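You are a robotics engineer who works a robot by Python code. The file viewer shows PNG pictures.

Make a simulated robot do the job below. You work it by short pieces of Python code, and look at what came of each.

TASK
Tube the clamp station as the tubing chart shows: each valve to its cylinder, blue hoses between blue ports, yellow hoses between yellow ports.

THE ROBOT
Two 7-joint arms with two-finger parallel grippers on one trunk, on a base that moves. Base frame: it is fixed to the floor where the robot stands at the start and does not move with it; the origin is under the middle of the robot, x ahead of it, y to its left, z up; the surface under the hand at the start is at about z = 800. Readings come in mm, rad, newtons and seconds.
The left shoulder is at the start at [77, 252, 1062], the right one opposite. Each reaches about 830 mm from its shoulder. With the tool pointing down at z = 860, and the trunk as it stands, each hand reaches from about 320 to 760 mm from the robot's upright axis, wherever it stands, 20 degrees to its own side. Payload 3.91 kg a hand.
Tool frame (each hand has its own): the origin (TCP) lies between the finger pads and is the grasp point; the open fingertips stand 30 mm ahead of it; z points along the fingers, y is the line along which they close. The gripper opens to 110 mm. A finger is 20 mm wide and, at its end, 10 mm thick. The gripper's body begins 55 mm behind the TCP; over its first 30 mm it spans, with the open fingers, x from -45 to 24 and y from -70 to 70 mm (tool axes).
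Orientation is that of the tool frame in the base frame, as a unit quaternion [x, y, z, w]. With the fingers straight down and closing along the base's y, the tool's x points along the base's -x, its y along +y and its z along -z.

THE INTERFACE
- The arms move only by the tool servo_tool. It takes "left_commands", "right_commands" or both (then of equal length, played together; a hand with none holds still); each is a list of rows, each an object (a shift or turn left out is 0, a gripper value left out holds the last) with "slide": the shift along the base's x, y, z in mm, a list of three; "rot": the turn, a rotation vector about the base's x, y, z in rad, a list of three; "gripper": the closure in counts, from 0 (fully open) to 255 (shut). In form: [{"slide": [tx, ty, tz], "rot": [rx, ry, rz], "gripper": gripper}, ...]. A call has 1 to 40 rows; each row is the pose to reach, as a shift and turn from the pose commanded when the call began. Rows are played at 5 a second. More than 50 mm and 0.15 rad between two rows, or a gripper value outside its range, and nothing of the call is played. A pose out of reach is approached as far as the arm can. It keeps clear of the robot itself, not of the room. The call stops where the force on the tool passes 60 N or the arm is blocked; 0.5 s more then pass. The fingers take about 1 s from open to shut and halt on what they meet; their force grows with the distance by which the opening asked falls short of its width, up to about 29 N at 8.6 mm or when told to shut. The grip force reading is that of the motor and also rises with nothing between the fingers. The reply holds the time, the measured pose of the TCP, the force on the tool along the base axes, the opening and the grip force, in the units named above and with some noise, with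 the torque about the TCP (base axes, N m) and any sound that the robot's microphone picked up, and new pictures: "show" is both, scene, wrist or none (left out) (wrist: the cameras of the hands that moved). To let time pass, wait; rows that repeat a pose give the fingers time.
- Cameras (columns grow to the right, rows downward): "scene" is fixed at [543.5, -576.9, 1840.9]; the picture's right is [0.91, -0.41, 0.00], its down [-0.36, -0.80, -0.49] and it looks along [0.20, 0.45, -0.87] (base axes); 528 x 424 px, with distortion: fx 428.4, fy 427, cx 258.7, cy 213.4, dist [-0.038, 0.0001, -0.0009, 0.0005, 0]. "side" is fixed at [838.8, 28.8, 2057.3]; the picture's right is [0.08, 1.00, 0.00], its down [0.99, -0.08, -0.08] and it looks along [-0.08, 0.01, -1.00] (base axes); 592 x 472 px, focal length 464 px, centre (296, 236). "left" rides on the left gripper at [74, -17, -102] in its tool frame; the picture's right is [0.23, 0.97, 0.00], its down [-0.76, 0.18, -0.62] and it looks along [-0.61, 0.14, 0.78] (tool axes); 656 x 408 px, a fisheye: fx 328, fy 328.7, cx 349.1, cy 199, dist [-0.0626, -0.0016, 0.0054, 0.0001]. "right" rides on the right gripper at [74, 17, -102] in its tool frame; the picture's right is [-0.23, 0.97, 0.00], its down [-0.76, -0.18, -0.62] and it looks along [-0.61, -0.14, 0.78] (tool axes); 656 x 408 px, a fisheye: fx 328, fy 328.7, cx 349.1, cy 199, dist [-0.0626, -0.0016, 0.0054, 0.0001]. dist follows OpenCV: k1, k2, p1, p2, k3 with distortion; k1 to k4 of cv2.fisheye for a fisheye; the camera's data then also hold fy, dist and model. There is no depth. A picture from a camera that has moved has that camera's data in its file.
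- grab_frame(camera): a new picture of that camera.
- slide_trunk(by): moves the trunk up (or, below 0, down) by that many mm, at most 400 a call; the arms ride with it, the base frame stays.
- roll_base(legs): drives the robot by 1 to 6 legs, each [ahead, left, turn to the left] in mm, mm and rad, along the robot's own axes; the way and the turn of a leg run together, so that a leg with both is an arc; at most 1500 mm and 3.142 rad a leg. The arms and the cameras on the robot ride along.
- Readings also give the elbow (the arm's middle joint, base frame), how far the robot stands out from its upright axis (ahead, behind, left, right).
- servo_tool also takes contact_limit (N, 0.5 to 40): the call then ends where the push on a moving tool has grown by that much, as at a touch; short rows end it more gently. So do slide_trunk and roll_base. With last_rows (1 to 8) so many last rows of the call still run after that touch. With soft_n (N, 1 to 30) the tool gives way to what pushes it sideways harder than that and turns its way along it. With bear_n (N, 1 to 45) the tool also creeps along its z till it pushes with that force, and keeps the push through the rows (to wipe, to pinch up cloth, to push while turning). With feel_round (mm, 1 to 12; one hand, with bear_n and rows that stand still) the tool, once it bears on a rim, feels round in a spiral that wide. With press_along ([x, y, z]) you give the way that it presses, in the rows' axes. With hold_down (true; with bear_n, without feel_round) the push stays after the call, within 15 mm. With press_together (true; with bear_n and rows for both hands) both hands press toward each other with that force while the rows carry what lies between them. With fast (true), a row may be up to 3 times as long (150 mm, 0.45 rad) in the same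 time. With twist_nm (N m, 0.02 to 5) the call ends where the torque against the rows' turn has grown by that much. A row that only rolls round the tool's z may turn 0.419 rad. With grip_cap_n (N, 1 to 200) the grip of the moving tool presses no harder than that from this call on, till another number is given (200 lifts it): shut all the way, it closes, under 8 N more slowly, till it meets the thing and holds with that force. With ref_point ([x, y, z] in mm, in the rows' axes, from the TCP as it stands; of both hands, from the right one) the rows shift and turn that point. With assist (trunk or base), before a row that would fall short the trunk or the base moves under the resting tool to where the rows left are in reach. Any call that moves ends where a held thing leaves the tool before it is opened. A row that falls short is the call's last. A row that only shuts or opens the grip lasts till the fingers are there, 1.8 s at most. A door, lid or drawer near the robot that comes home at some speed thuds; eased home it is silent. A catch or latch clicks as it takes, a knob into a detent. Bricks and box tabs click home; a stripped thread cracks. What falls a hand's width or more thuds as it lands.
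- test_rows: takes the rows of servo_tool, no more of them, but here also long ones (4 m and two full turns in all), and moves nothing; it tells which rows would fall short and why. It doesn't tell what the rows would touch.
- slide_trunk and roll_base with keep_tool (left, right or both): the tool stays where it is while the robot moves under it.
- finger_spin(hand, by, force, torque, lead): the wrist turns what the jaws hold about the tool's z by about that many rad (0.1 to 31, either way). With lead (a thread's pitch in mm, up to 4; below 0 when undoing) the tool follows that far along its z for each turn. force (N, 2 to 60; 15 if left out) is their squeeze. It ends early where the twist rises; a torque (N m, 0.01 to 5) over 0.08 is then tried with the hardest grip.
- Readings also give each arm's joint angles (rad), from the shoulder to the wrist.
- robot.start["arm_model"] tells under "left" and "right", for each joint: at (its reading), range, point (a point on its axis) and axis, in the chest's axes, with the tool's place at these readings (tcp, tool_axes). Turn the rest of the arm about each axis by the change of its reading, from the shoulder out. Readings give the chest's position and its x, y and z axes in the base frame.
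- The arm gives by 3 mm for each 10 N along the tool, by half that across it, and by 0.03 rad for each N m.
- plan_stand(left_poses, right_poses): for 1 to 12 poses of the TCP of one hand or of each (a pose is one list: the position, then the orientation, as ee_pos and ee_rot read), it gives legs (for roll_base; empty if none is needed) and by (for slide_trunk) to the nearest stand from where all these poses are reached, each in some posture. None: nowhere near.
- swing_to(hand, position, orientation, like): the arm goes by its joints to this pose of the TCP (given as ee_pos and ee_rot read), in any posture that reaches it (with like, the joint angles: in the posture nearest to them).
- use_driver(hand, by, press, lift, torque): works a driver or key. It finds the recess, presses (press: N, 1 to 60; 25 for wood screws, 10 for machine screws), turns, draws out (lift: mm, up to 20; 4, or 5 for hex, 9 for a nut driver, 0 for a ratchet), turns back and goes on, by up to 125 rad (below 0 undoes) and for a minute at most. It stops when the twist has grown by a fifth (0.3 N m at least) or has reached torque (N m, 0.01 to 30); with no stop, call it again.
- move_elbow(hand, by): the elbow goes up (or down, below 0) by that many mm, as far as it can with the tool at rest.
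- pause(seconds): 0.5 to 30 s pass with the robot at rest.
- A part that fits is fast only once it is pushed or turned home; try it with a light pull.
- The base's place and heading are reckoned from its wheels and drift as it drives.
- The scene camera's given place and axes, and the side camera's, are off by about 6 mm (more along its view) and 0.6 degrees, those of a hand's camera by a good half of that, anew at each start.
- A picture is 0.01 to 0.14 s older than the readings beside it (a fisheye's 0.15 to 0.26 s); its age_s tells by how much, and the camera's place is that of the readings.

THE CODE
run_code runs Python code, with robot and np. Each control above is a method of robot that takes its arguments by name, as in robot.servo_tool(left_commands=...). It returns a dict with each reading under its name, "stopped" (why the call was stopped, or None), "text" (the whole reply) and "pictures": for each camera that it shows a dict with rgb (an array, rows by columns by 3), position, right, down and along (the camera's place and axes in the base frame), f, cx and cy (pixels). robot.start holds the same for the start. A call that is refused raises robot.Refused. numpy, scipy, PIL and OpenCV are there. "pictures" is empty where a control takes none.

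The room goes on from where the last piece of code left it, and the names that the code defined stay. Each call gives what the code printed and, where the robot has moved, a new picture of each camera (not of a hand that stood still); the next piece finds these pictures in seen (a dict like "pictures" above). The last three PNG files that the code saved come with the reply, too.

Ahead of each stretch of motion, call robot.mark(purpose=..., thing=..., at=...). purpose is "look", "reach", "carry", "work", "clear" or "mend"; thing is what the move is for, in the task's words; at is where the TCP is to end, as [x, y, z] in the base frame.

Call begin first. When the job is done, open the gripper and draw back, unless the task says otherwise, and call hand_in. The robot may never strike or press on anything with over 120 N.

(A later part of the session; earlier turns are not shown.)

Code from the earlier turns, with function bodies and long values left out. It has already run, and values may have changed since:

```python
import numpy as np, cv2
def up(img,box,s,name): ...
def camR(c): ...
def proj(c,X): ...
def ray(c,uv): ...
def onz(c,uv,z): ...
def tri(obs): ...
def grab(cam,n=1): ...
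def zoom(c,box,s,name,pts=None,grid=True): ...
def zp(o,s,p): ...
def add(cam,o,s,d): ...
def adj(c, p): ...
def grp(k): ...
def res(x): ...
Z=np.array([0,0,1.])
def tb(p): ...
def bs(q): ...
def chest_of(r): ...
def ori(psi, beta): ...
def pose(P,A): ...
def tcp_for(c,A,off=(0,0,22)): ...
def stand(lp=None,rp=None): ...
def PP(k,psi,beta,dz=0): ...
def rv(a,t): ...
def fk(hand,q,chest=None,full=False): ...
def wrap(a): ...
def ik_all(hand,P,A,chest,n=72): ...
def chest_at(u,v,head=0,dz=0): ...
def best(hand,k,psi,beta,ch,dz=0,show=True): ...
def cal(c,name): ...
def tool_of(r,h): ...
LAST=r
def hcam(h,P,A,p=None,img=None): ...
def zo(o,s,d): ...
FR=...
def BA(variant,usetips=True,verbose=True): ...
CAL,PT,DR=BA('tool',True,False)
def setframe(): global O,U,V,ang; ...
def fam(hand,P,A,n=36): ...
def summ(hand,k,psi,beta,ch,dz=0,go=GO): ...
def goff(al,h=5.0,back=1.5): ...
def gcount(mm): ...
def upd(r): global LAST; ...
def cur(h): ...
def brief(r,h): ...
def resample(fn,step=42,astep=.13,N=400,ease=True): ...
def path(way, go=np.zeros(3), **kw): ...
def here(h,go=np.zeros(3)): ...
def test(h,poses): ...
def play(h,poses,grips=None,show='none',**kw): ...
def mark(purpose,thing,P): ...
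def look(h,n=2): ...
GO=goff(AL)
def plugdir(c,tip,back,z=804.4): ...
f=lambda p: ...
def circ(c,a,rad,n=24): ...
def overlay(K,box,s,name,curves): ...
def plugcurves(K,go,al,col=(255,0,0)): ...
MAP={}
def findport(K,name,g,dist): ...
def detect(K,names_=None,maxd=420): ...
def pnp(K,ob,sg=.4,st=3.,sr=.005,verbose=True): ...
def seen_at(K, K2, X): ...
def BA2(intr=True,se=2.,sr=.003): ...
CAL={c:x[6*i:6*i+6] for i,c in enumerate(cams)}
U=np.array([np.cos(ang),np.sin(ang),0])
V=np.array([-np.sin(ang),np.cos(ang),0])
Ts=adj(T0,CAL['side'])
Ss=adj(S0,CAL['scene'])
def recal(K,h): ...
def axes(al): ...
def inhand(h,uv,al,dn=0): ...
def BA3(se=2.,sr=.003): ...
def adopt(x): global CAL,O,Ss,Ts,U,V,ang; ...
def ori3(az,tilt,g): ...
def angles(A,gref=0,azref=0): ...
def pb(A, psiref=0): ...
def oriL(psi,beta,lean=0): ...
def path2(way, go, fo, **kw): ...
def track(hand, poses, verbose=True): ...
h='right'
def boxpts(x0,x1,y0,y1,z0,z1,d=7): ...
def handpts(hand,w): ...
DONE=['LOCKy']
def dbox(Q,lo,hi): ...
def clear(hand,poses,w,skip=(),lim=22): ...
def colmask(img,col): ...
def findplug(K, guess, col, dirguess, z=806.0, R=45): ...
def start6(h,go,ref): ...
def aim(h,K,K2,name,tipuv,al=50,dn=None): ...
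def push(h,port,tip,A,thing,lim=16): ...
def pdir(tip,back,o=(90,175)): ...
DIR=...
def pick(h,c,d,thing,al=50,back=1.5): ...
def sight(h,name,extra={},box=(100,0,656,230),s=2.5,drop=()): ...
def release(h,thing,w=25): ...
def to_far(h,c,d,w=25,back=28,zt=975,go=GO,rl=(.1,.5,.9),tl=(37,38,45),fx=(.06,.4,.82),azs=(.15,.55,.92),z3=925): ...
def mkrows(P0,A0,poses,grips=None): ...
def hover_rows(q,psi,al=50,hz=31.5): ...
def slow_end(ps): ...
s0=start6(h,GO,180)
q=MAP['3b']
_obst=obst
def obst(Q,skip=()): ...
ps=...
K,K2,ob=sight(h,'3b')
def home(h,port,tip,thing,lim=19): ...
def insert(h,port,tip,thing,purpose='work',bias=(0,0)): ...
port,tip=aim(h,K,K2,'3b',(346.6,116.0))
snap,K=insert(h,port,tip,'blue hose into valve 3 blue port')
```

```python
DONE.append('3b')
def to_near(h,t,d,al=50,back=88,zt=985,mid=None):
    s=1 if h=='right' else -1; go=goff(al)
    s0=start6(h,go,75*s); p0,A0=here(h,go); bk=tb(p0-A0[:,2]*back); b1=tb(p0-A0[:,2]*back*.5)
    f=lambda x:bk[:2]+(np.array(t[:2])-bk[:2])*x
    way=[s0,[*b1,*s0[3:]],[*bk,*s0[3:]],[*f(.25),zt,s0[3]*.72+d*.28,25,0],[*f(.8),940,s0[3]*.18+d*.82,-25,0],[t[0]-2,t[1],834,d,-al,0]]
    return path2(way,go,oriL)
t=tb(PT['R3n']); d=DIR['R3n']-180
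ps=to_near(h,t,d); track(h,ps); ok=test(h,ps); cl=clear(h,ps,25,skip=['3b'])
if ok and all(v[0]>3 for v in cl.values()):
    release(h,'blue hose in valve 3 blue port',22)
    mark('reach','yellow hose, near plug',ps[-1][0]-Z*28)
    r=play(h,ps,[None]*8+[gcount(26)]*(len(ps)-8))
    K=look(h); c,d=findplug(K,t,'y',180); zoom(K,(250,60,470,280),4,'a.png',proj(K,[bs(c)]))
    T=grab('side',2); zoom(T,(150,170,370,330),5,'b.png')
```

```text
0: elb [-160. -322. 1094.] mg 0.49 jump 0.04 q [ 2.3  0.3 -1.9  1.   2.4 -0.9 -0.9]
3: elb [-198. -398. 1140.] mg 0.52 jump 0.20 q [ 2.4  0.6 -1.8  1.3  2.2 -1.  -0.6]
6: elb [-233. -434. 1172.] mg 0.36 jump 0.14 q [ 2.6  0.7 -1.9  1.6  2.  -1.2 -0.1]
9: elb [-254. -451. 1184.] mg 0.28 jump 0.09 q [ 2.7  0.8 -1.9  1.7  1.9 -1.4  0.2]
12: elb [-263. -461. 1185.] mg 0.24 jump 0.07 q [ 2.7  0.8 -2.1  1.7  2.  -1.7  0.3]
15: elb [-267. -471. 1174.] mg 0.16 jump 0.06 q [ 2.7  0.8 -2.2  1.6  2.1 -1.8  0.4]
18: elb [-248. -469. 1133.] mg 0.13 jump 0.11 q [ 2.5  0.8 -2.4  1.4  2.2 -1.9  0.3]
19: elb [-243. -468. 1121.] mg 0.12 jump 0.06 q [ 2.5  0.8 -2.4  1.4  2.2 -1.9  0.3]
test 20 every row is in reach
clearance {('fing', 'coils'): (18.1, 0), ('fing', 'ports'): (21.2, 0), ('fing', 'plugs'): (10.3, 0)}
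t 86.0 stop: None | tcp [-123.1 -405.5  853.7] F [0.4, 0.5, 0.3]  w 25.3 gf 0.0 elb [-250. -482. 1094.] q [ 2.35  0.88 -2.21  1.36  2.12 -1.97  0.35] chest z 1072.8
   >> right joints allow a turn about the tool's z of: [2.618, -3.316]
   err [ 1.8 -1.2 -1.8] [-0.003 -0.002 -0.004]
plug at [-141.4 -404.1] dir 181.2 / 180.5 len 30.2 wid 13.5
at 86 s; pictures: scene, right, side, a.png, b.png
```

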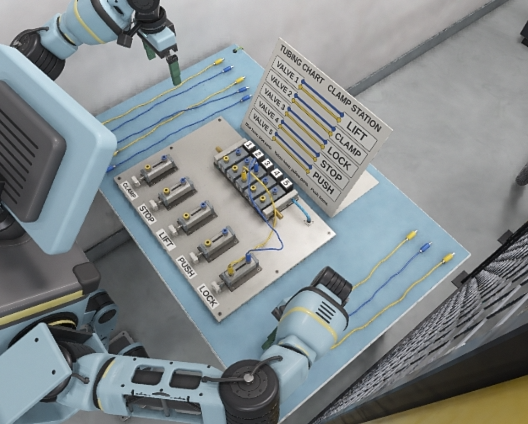

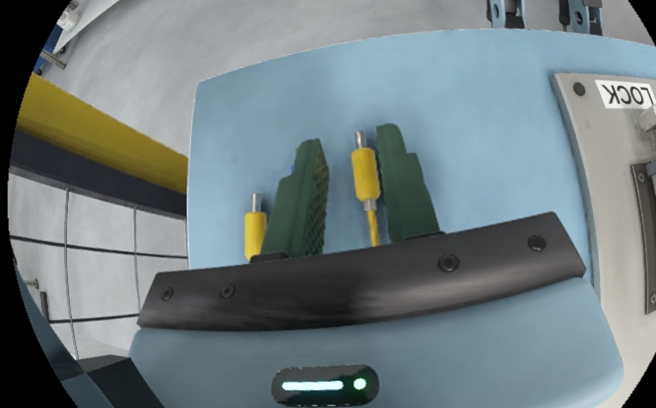

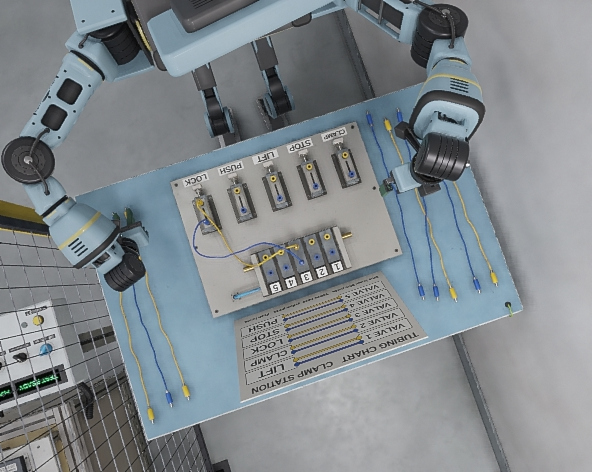

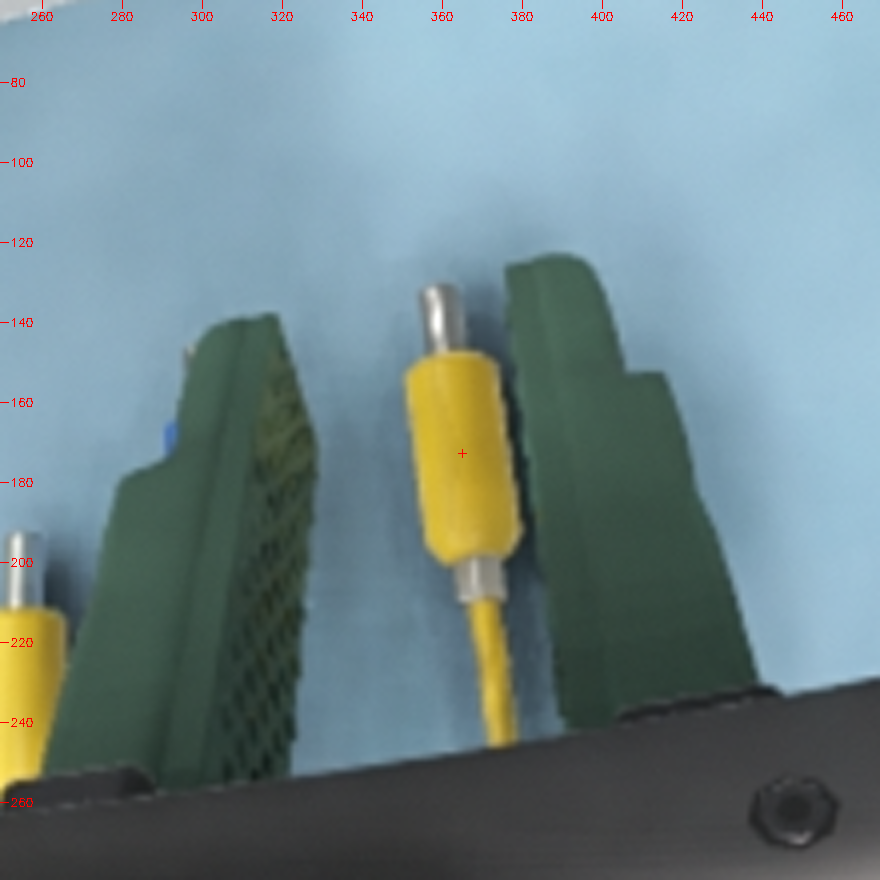

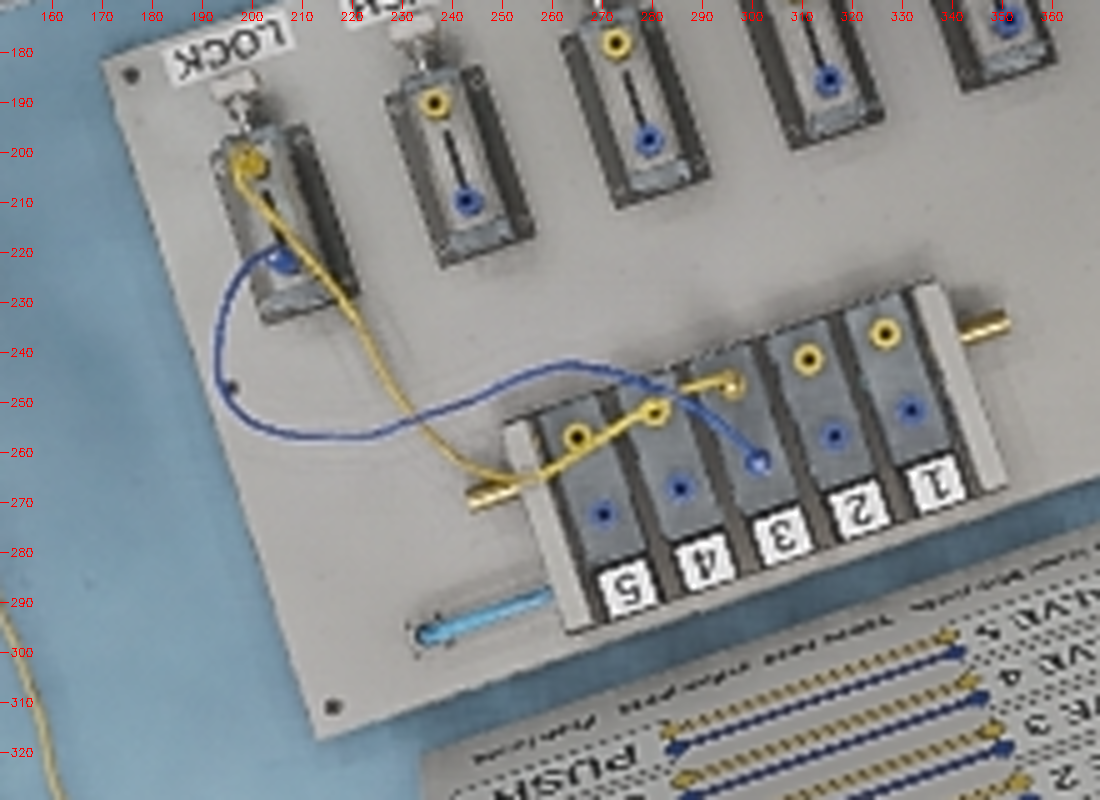

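```python
r=pick(h,c,d,'yellow hose, near plug')
s0=start6(h,GO,0); q=MAP['PUSHy']; psi=-15
way=[s0,[s0[0]-10,s0[1],842,0,-46,0],[-200,-365,920,-2,-20,0],[-165,-235,990,-10,12,0],[q[0]-8,q[1]-20,q[2]+100,psi,35,0]]+hover_rows(q,psi)
ps=slow_end(path2(way,GO,oriL)); track(h,ps); ok=test(h,ps); cl=clear(h,ps+[(ps[-1][0]-Z*20,ps[-1][1])],25,skip=['PUSHy'])
```

```text
t 89.1 stop: None | tcp [-126.5 -401.3  828. ] F [0.3, -0.3, 1.0]  w 11.4 gf 29.2 elb [-249. -480. 1082.] q [ 2.29  0.87 -2.2   1.34  2.11 -1.92  0.36] chest z 1072.8
   >> right joints allow a turn about the tool's z of: [2.618, -3.316]
   >> a touch in row 10; it went on from row 11
grasp at [-144.  -401.7  806.5]
0: elb [-256. -484. 1114.] mg 0.14 jump 0.16 q [ 2.5  0.9 -2.4  1.4  2.2 -1.9  0.4]
3: elb [-360. -545. 1141.] mg 0.11 jump 0.16 q [ 2.9  1.2 -2.3  2.   2.1 -1.8  0.7]
6: elb [-363. -552. 1114.] mg 0.21 jump 0.21 q [ 2.6  1.3 -1.6  2.2  2.  -1.8  1.1]
9: elb [-285. -499. 1149.] mg 0.14 jump 0.18 q [ 2.5  1.  -1.5  2.4  1.7 -1.7  1.6]
12: elb [-202. -378. 1183.] mg 0.17 jump 0.16 q [ 2.6  0.5 -1.7  2.3  1.3 -1.7  2.1]
15: elb [-179. -351. 1150.] mg 0.16 jump 0.01 q [ 2.4  0.4 -1.9  2.3  1.1 -1.7  2.2]
test 16 every row is in reach
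clearance {('fing', 'cyl'): (14.4, 16)}
at 89 s; pictures: scene, right, side, a.png
```

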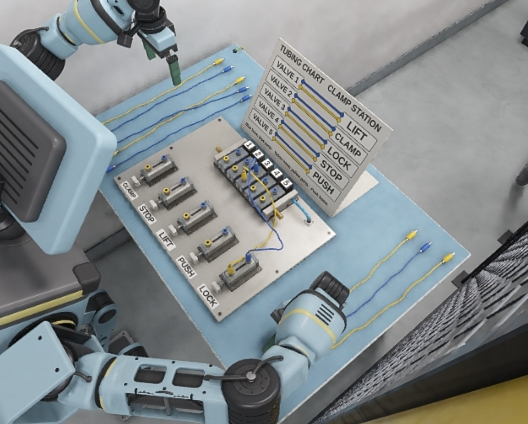

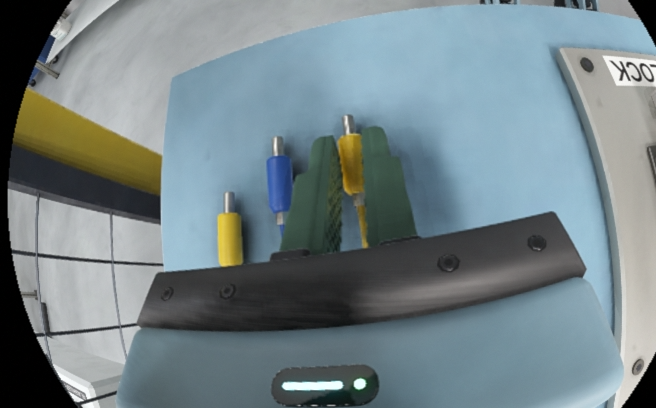

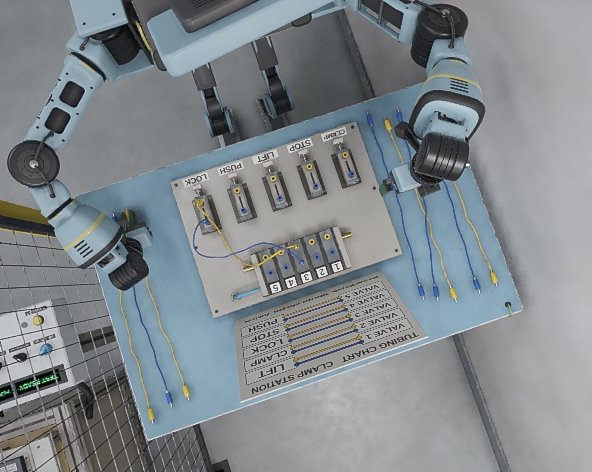

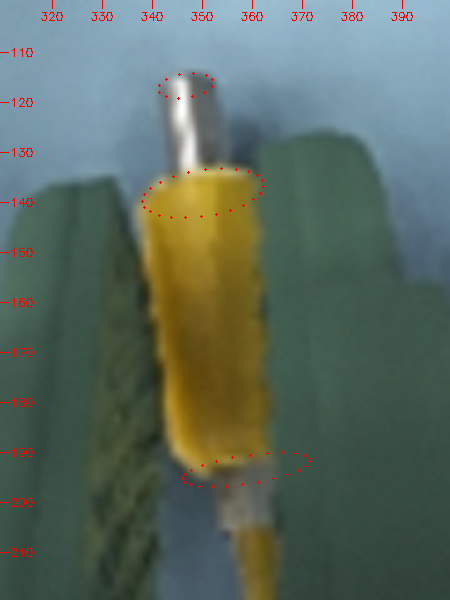

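```python
mark('carry','yellow hose to PUSH yellow port',ps[-1][0]-Z*20)
r=play(h,ps); K,K2,ob=sight(h,'PUSHy')
```

```text
t 92.7 stop: None | tcp [-122.2  -94.1  911.8] F [-0.9, -0.3, 0.4]  w 11.4 gf 28.8 elb [-182. -347. 1167.] q [ 2.51  0.4  -1.92  2.35  1.11 -1.61  2.24] chest z 1072.3
   >> right joints allow a turn about the tool's z of: [1.047, -5.411]
   err [ 0.5  0.4 -0. ] [ 0.    -0.002  0.004]
pnp shift [ 0.48 -0.55 -0.34] rot [ 0.0005 -0.0014 -0.0009] {'LIFTy': [0.1, 0.0], 'LIFTb': [-0.1, -0.0], 'PUSHy': [0.0, 0.0]}
at 93 s; pictures: scene, right, side, b.png, a.png
```

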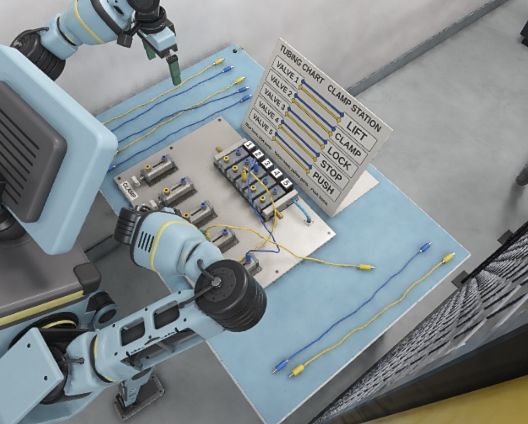

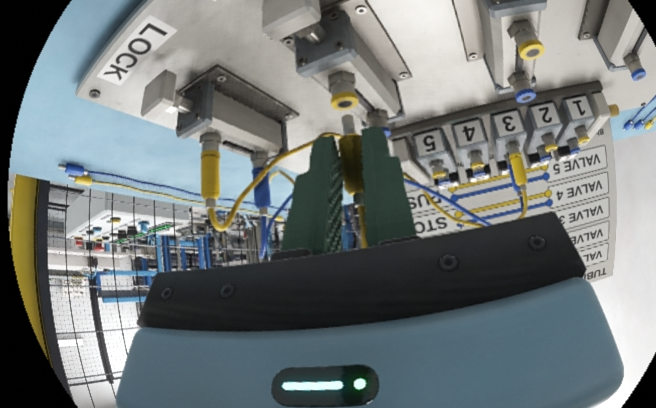

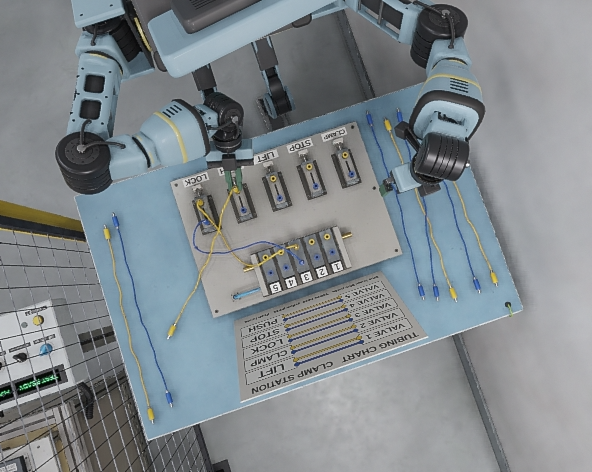

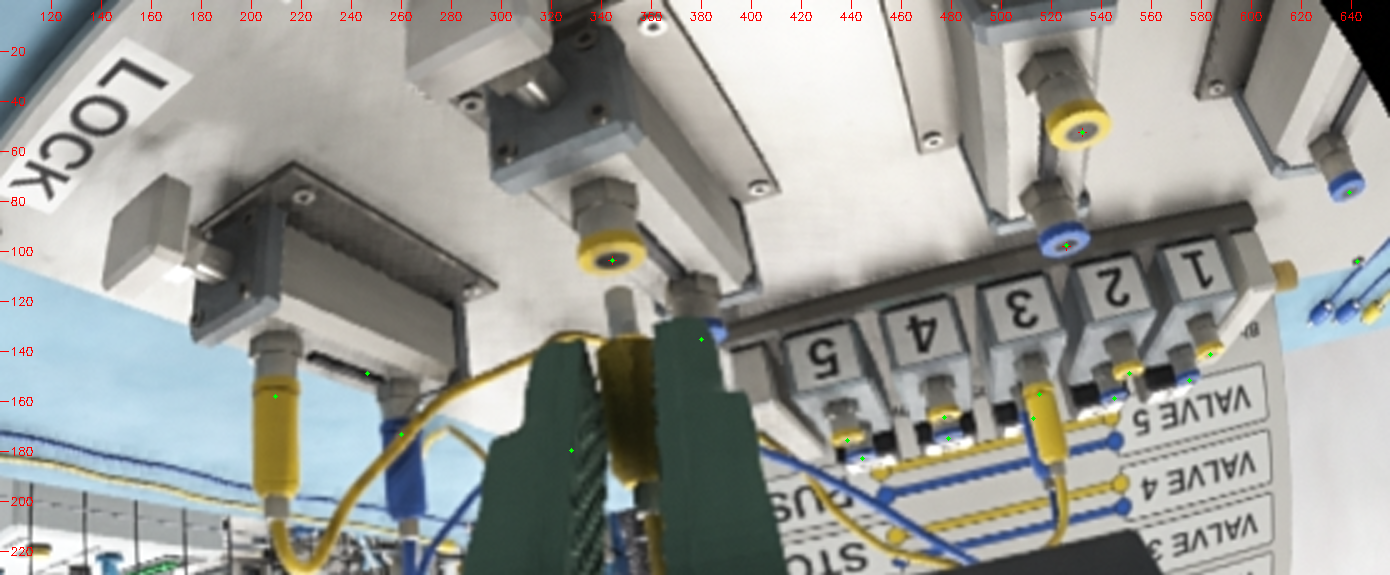

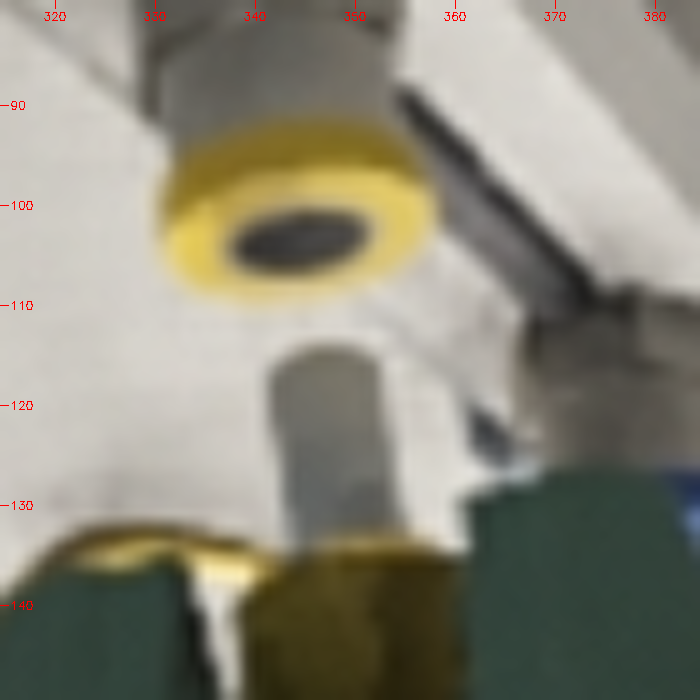

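```python
ob.update(zo((100,0),2.5,{'STOPb':(1349,192),'LOCKy':(276,396)})); K2=pnp(K,ob)
port,tip=aim(h,K,K2,'PUSHy',(346.8,116.6))
snap,K=insert(h,port,tip,'yellow hose into PUSH yellow port')
T=adj(grab('side',4),CAL['side']); c,d=findplug(T,tb(onz(T,(171,333),806)[0]),'y',-35); zoom(T,(140,190,310,370),5,'b.png',proj(T,bs(c)))
```

```text
pnp shift [ 0.39 -0.36 -0.3 ] rot [ 0.0002 -0.0026 -0.0007] {'LIFTy': [0.0, -0.0], 'LIFTb': [-0.1, -0.1], 'PUSHy': [0.1, 0.1], 'STOPb': [-0.0, 0.0], 'LOCKy': [-0.1, -0.0]}
tip in tool [10.02  0.01 46.3 ] tip - port [ 1.44 -0.5   6.81]
t 94.4 stop: None | tcp [-122.5  -94.5  899.4] F [-0.9, -1.8, 6.3]  w 11.4 gf 29.2 elb [-180. -342. 1158.] q [ 2.48  0.39 -1.95  2.35  1.07 -1.61  2.26] chest z 1072.4
   >> right joints allow a turn about the tool's z of: [1.047, -5.411]
tip - port [ 1.36 -1.1  -5.45]
t 96.0 stop: stopped in row 6 (right hand): the force on the tool changed by as much as was asked; the commanded pose now lies on the row's line, as far along as the tool got | tcp [-123.3  -94.4  891.7] F [-0.9, -0.4, 3.6]  w 11.4 gf 29.3 elb [-178. -341. 1153.] q [ 2.46  0.39 -1.96  2.35  1.05 -1.62  2.27] chest z 1072.3
   >> right joints allow a turn about the tool's z of: [1.047, -5.411]
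   >> heard: snap
   >> stopped in row 6 (right hand): the force on the tool changed by as much as was asked; the commanded pose now lies on the row's line, as far along as the tool got
tip - port [  0.74  -1.05 -13.05]
SNAP True
plug at [ 190.2 -383.8] dir -44.4 / -44.7 len 26.4 wid 13.0
at 96 s; pictures: scene, right, side, a.png, b.png
```

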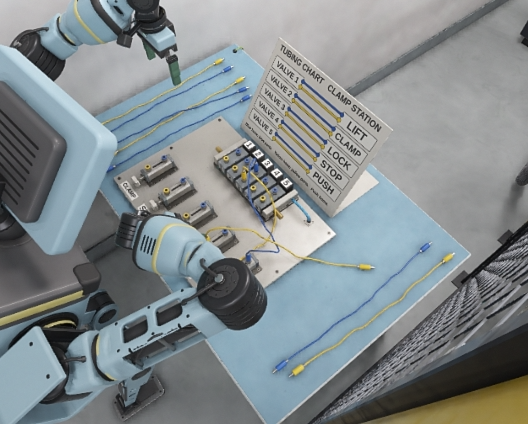

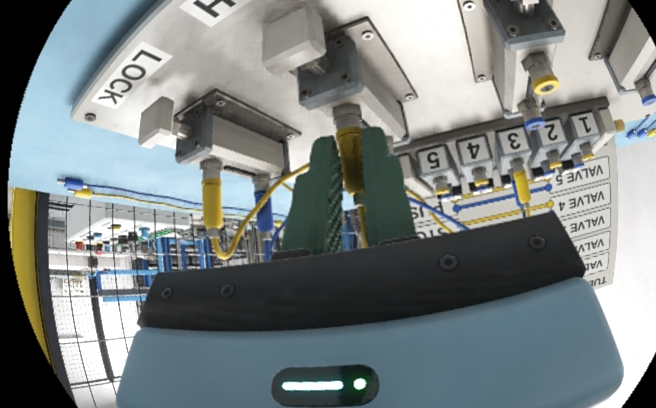

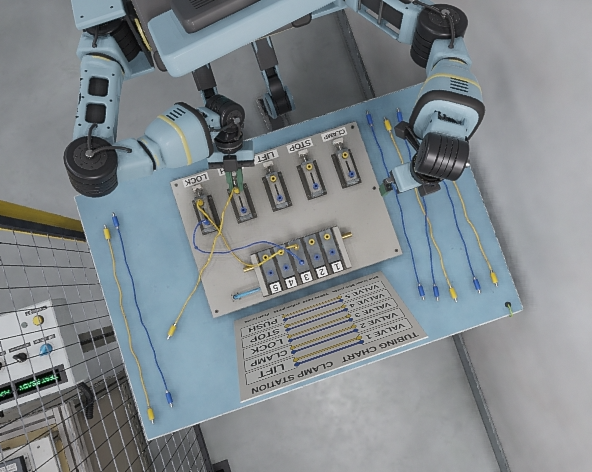

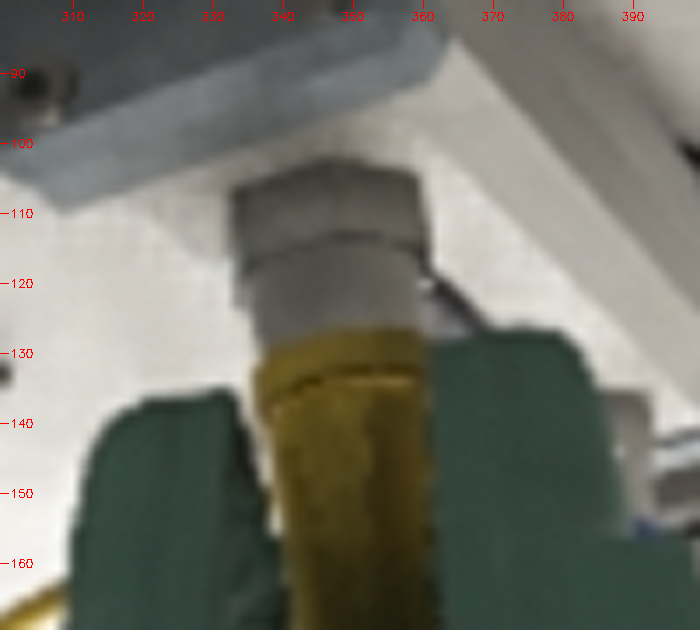

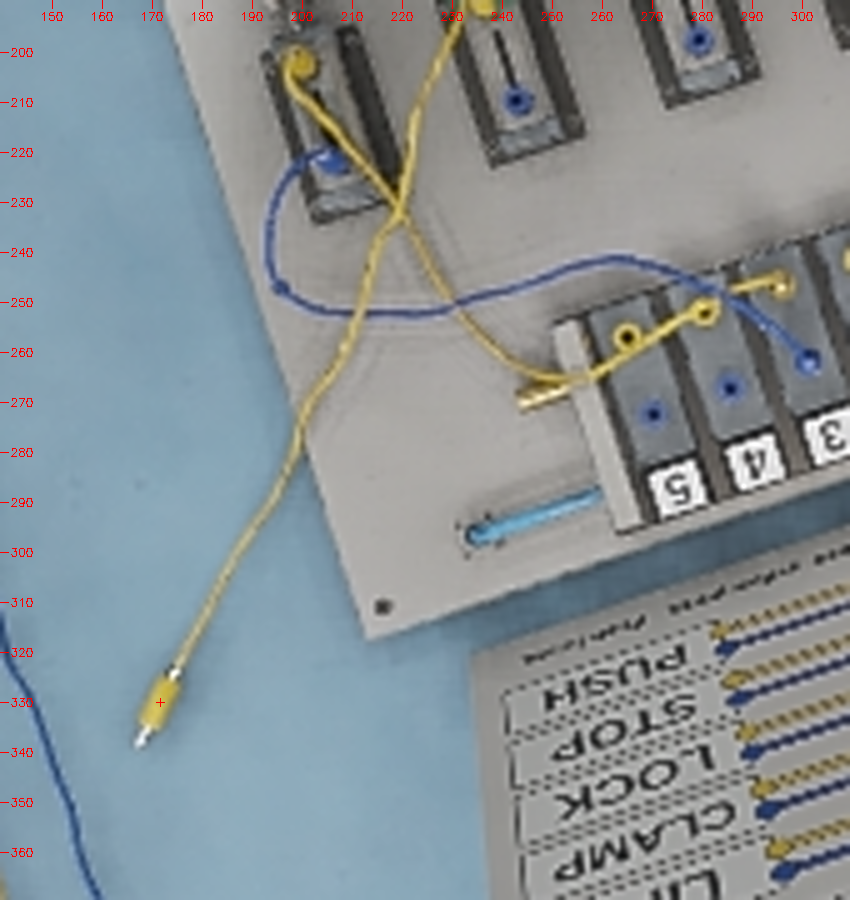

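```python
DONE.append('PUSHy'); far,fd=c,d
ps=to_far(h,far,fd,zt=985,z3=935); track(h,ps); ok=test(h,ps); cl=clear(h,ps,26,skip=['PUSHy'])
if ok and all(v[0]>4 for v in cl.values()):
    release(h,'yellow hose in PUSH yellow port',26)
    mark('reach','yellow hose, far plug',ps[-1][0]-Z*28)
    r=play(h,ps)
    K=look(h); c,d=findplug(K,far,'y',fd); zoom(K,(250,60,470,280),4,'a.png',proj(K,[bs(c)]))
```

```text
0: elb [-180. -336. 1167.] mg 0.13 jump 0.07 q [ 2.5  0.4 -1.9  2.4  1.1 -1.6  2.3]
3: elb [-203. -375. 1189.] mg 0.22 jump 0.18 q [ 2.6  0.5 -1.7  2.3  1.3 -1.7  1.7]
6: elb [-223. -396. 1206.] mg 0.29 jump 0.17 q [ 2.7  0.6 -1.8  2.2  1.4 -1.6  1.2]
9: elb [-240. -410. 1218.] mg 0.22 jump 0.17 q [ 2.8  0.6 -2.   2.1  1.4 -1.5  0.7]
12: elb [-248. -416. 1224.] mg 0.17 jump 0.17 q [ 2.8  0.6 -2.1  2.   1.4 -1.5  0.2]
15: elb [-245. -415. 1221.] mg 0.18 jump 0.15 q [ 2.8  0.6 -2.2  1.8  1.3 -1.4 -0.3]
18: elb [-233. -409. 1209.] mg 0.23 jump 0.15 q [ 2.7  0.6 -2.3  1.7  1.3 -1.3 -0.7]
21: elb [-209. -397. 1176.] mg 0.24 jump 0.13 q [ 2.6  0.6 -2.3  1.4  1.2 -1.2 -1.2]
24: elb [-182. -379. 1112.] mg 0.23 jump 0.06 q [ 2.4  0.5 -2.3  1.2  1.  -1.  -1.3]
test 25 every row is in reach
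clearance {}
t 101.9 stop: None | tcp [ 177.2 -374.   854.6] F [-0.4, 0.2, 0.5]  w 25.6 gf 0.1 elb [-184. -393. 1090.] q [ 2.28  0.56 -2.15  1.19  0.93 -1.12 -1.4 ] chest z 1074.3
   >> right joints allow a turn about the tool's z of: [5.76, -1.745]
   err [ 0.1 -2.5 -0.9] [-0.004 -0.002  0.005]
plug at [ 190.4 -385.1] dir -43.3 / -43.7 len 29.1 wid 12.7
at 102 s; pictures: scene, right, side, a.png
```

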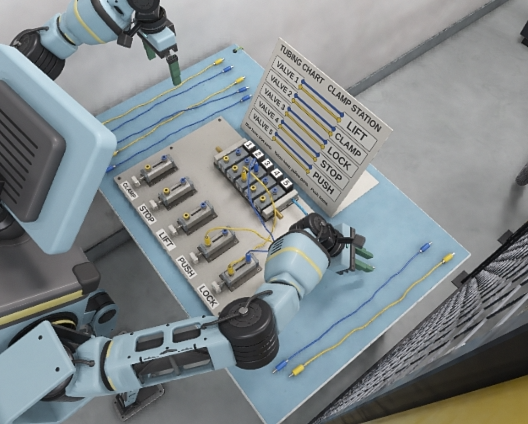

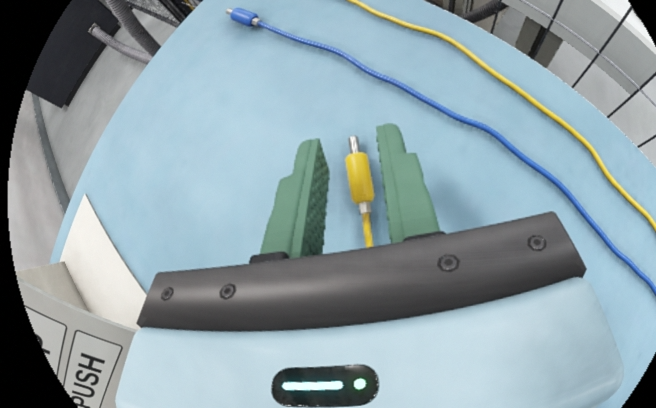

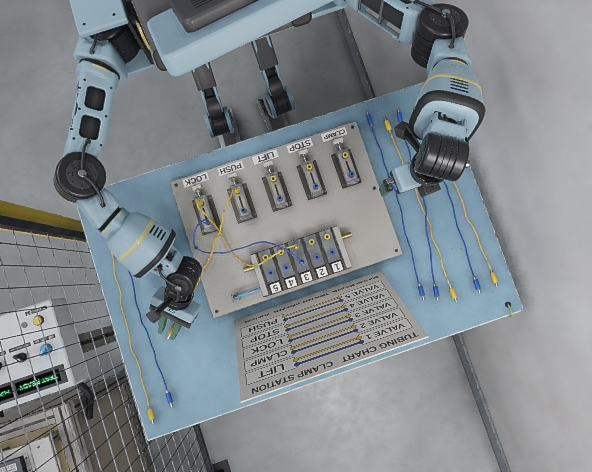

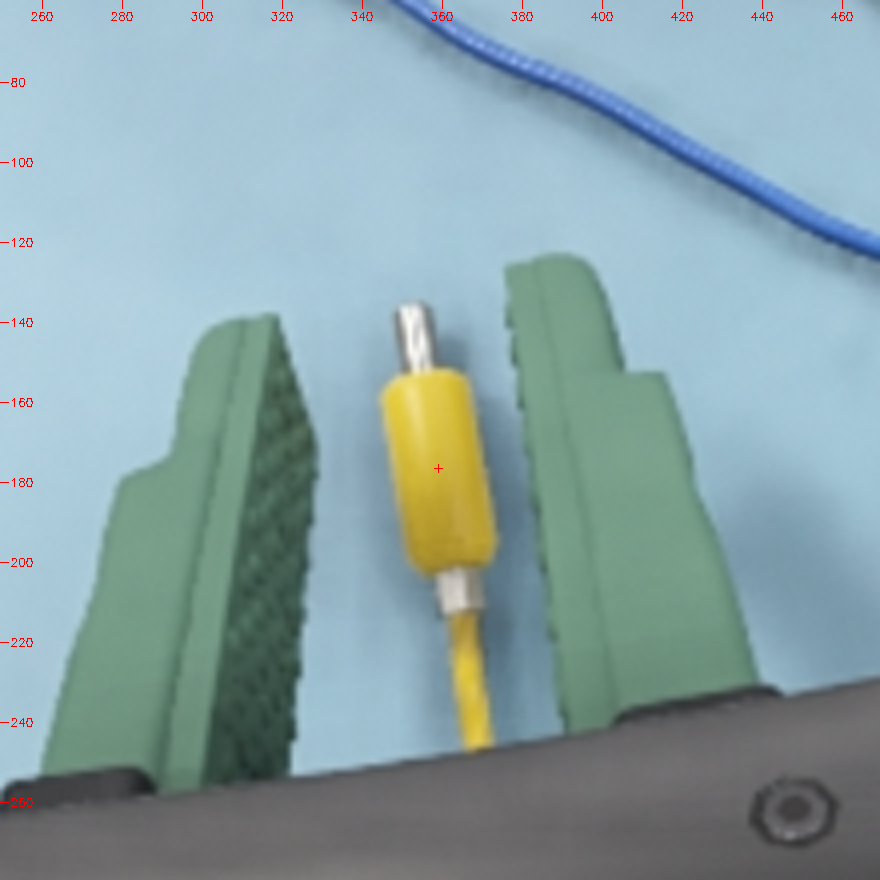

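```python
r=pick(h,c,d,'yellow hose, far plug')
s0=start6(h,GO,135); q=MAP['5y']; psi=45
way=[s0,[s0[0]-5,s0[1]+5,845,s0[3]-2,-45,0],[135,-290,935,110,-12,0],[80,-150,970,65,24,0],[q[0]-12,q[1]-4,q[2]+70,psi+2,38,0],[q[0]-10,q[1]-2,q[2]+38,psi,40,0],[q[0],q[1],q[2]+31.5,psi,40,0]]
ps=slow_end(path2(way,GO,oriL)); ok=test(h,ps); cl=clear(h,ps+[(ps[-1][0]-Z*20,ps[-1][1])],24,skip=['5y'])
if ok and 10<LAST[h+'_grip_width']<13 and all(v[0]>3 for v in cl.values()):
    mark('carry','yellow hose to valve 5 yellow port',ps[-1][0]-Z*20)
    r=play(h,ps); K,K2,ob=sight(h,'5y')
```

```text
t 105.0 stop: None | tcp [ 178.3 -371.4  828.3] F [-0.4, -0.5, -0.9]  w 11.4 gf 28.0 elb [-185. -391. 1074.] q [ 2.22  0.54 -2.15  1.17  0.89 -1.09 -1.37] chest z 1074.3
   >> right joints allow a turn about the tool's z of: [5.76, -1.745]
   >> a touch in row 10; it went on from row 11
grasp at [ 191.1 -383.5  806.9]
test 21 every row is in reach
clearance {('fing', 'valves'): (10.1, 21), ('cam', 'plugs'): (16.2, 21)}
t 109.6 stop: None | tcp [ 71.3 -97.8 915. ] F [-0.6, 0.5, -1.0]  w 11.4 gf 29.2 elb [-204. -425. 1086.] q [ 2.22  0.68 -1.71  1.68  1.44 -0.79  0.3 ] chest z 1077.4
   >> right joints allow a turn about the tool's z of: [2.793, -3.316]
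   err [-1.8  1.  -0.5] [ 0.007  0.002 -0.   ]
pnp shift [ 1.09 -1.29 -1.37] rot [ 0.0004 -0.0011  0.0002] {'LIFTb': [-0.0, 0.0], '5y': [-0.0, -0.0]}
at 110 s; pictures: scene, right, side, b.png, a.png
```

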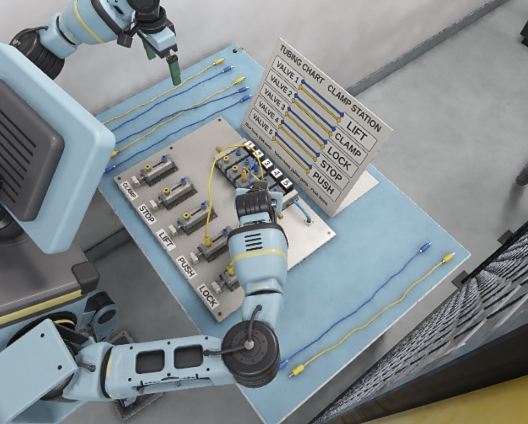

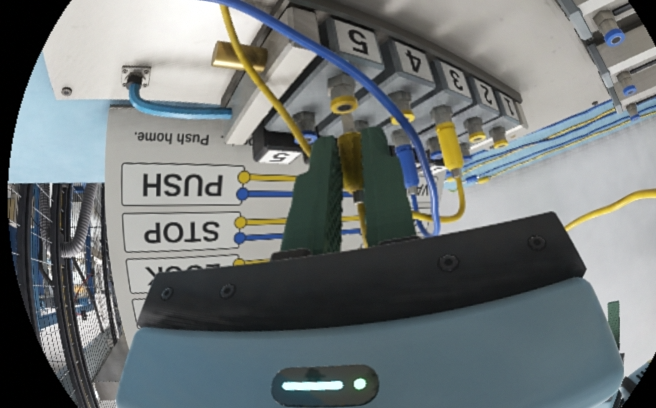

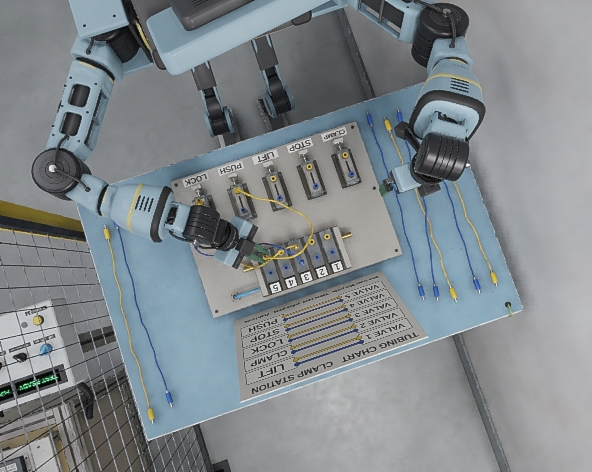

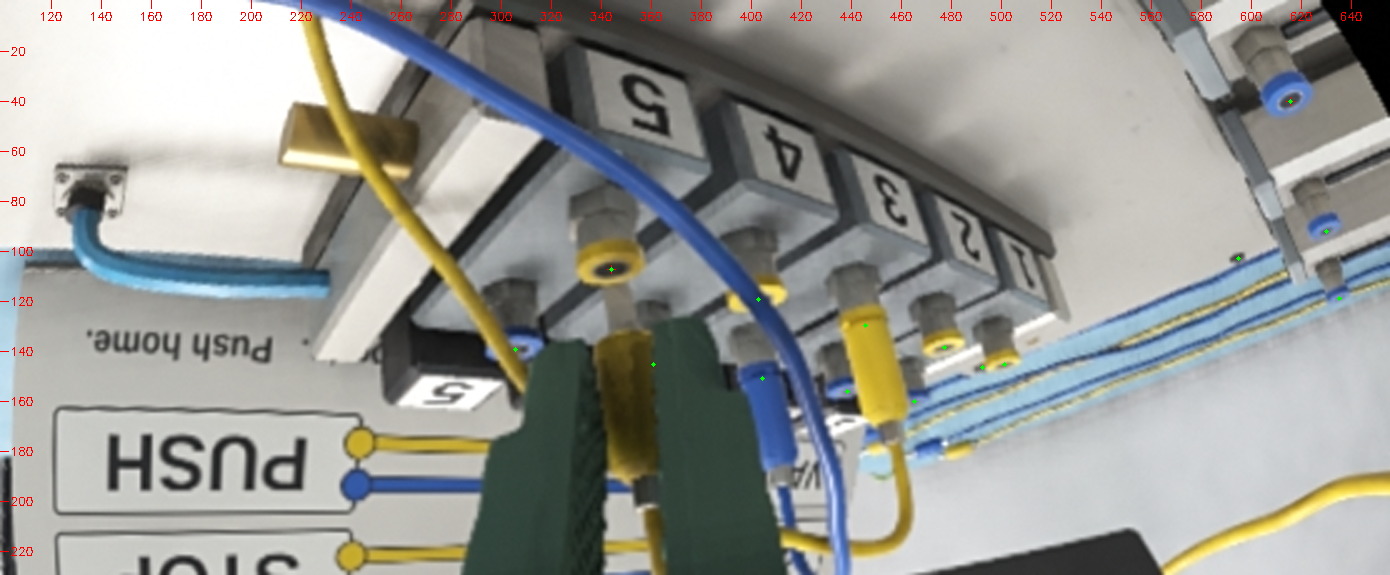

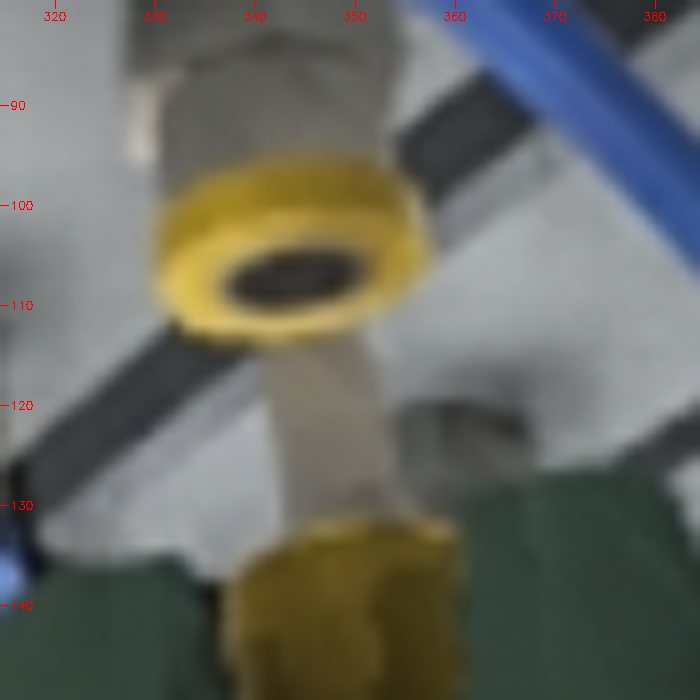

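```python
ob.update(zo((100,0),2.5,{'STOPb':(1324,229),'1y':(1003,363),'2y':(943,347),'5b':(517,348)})); ob['sfr']=np.array([66.7,91.5]); K2=pnp(K,ob)
port,tip=aim(h,K,K2,'5y',(346.5,114.8))
snap,K=insert(h,port,tip,'yellow hose into valve 5 yellow port')
```

```text
pnp shift [ 0.83 -1.84 -1.18] rot [-0.0005 -0.0002  0.0005] {'LIFTb': [-0.6, 0.0], '5y': [0.2, -0.3], 'STOPb': [0.3, 0.4], '1y': [-0.0, 0.1], '2y': [0.3, -0.4], '5b': [-0.3, 0.1], 'sfr': [-0.0, 0.1]}
tip in tool [10.69  0.   47.1 ] tip - port [-0.22  0.27  4.63]
t 111.5 stop: None | tcp [ 72.7 -98.1 904.3] F [0.7, 0.1, 6.1]  w 11.4 gf 29.0 elb [-203. -425. 1086.] q [ 2.23  0.68 -1.75  1.68  1.44 -0.76  0.31] chest z 1074.1
   >> right joints allow a turn about the tool's z of: [2.793, -3.316]
tip - port [ 1.39  0.19 -5.92]
t 113.4 stop: stopped in row 7 (right hand): the force on the tool changed by as much as was asked; the commanded pose now lies on the row's line, as far along as the tool got | tcp [ 72.4 -99.  897.9] F [-1.6, 0.9, 2.8]  w 11.4 gf 28.8 elb [-205. -428. 1080.] q [ 2.21  0.68 -1.74  1.68  1.43 -0.75  0.3 ] chest z 1074.0
   >> right joints allow a turn about the tool's z of: [2.793, -3.316]
   >> heard: snap
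   >> stopped in row 7 (right hand): the force on the tool changed by as much as was asked; the commanded pose now lies on the row's line, as far along as the tool got
tip - port [  1.13  -0.76 -12.32]
SNAP True
at 113 s; pictures: scene, right, side, a.png
```

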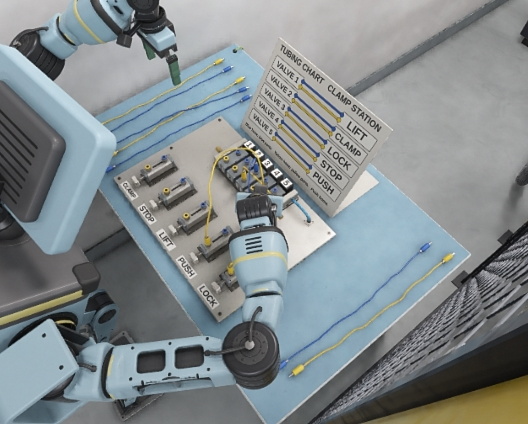

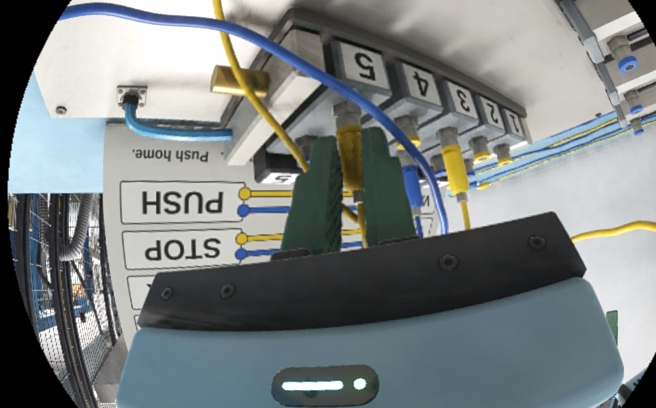

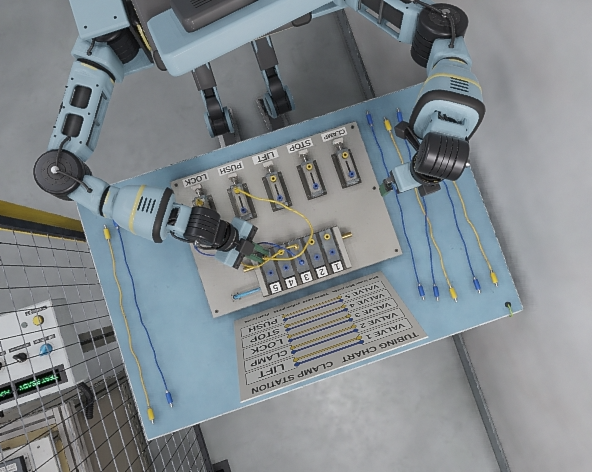

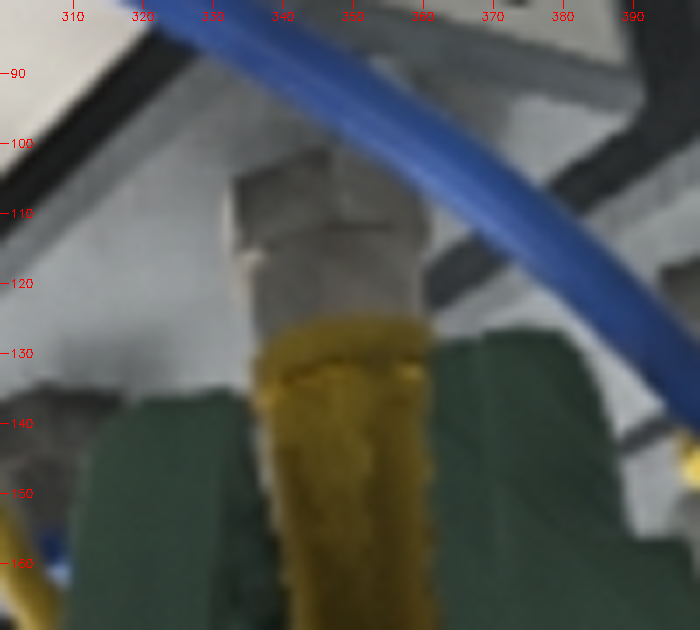

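```python
DONE.append('5y')
t=tb(PT['R4n']); d=DIR['R4n']-180
for AL in (50,48,46):
    ps=to_near(h,t,d,al=AL,back=75); ok=test(h,ps+[(ps[-1][0]-Z*32,ps[-1][1])])
    if ok: break
print(AL); GO=goff(AL); track(h,ps); cl=clear(h,ps,25,skip=['5y'])
```

```text
test 18 every row is in reach
50
0: elb [-215. -440. 1085.] mg 0.74 jump 0.05 q [ 2.2  0.7 -1.7  1.7  1.4 -0.8  0.3]
3: elb [-254. -484. 1094.] mg 0.62 jump 0.21 q [ 2.2  0.9 -1.4  1.9  1.5 -1.2  0.4]
6: elb [-273. -495. 1124.] mg 0.46 jump 0.10 q [ 2.4  1.  -1.5  1.9  1.7 -1.5  0.5]
9: elb [-285. -502. 1134.] mg 0.21 jump 0.07 q [ 2.5  1.  -1.7  1.7  1.8 -1.8  0.5]
12: elb [-291. -497. 1163.] mg 0.14 jump 0.19 q [ 2.7  0.9 -2.2  1.6  2.1 -1.9  0.4]
15: elb [-257. -479. 1130.] mg 0.11 jump 0.14 q [ 2.5  0.9 -2.4  1.3  2.2 -1.9  0.2]
16: elb [-251. -477. 1115.] mg 0.09 jump 0.07 q [ 2.4  0.8 -2.4  1.3  2.2 -1.9  0.2]
clearance {}
at 113 s; pictures: scene, side
```

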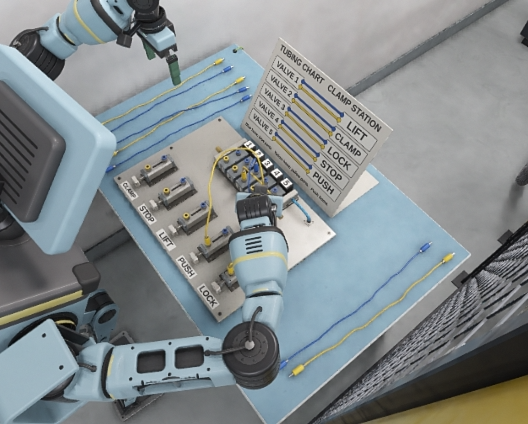

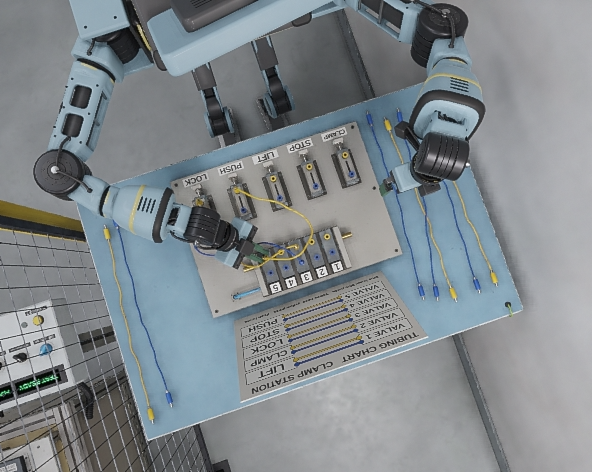

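```python
release(h,'yellow hose in valve 5 yellow port',24)
mark('reach','blue hose, near plug',ps[-1][0]-Z*28)
r=play(h,ps)
K=look(h); c,d=findplug(K,t,'b',180); zoom(K,(250,60,470,280),4,'a.png',proj(K,[bs(c)]))
T=grab('side',2); zoom(T,(150,150,370,310),5,'b.png')
```

```text
t 118.1 stop: None | tcp [-124.6 -441.1  857. ] F [-0.8, -0.3, -0.3]  w 24.2 gf 0.1 elb [-264. -492. 1089.] q [ 2.37  0.93 -2.22  1.3   2.09 -2.01  0.3 ] chest z 1067.8
   >> right joints allow a turn about the tool's z of: [2.793, -3.316]
   err [-2.7 -0.4  1.5] [ 0.004 -0.002  0.001]
plug at [-139.9 -441.5] dir 180.2 / 180.2 len 28.7 wid 13.1
at 118 s; pictures: scene, right, side, a.png, b.png
```

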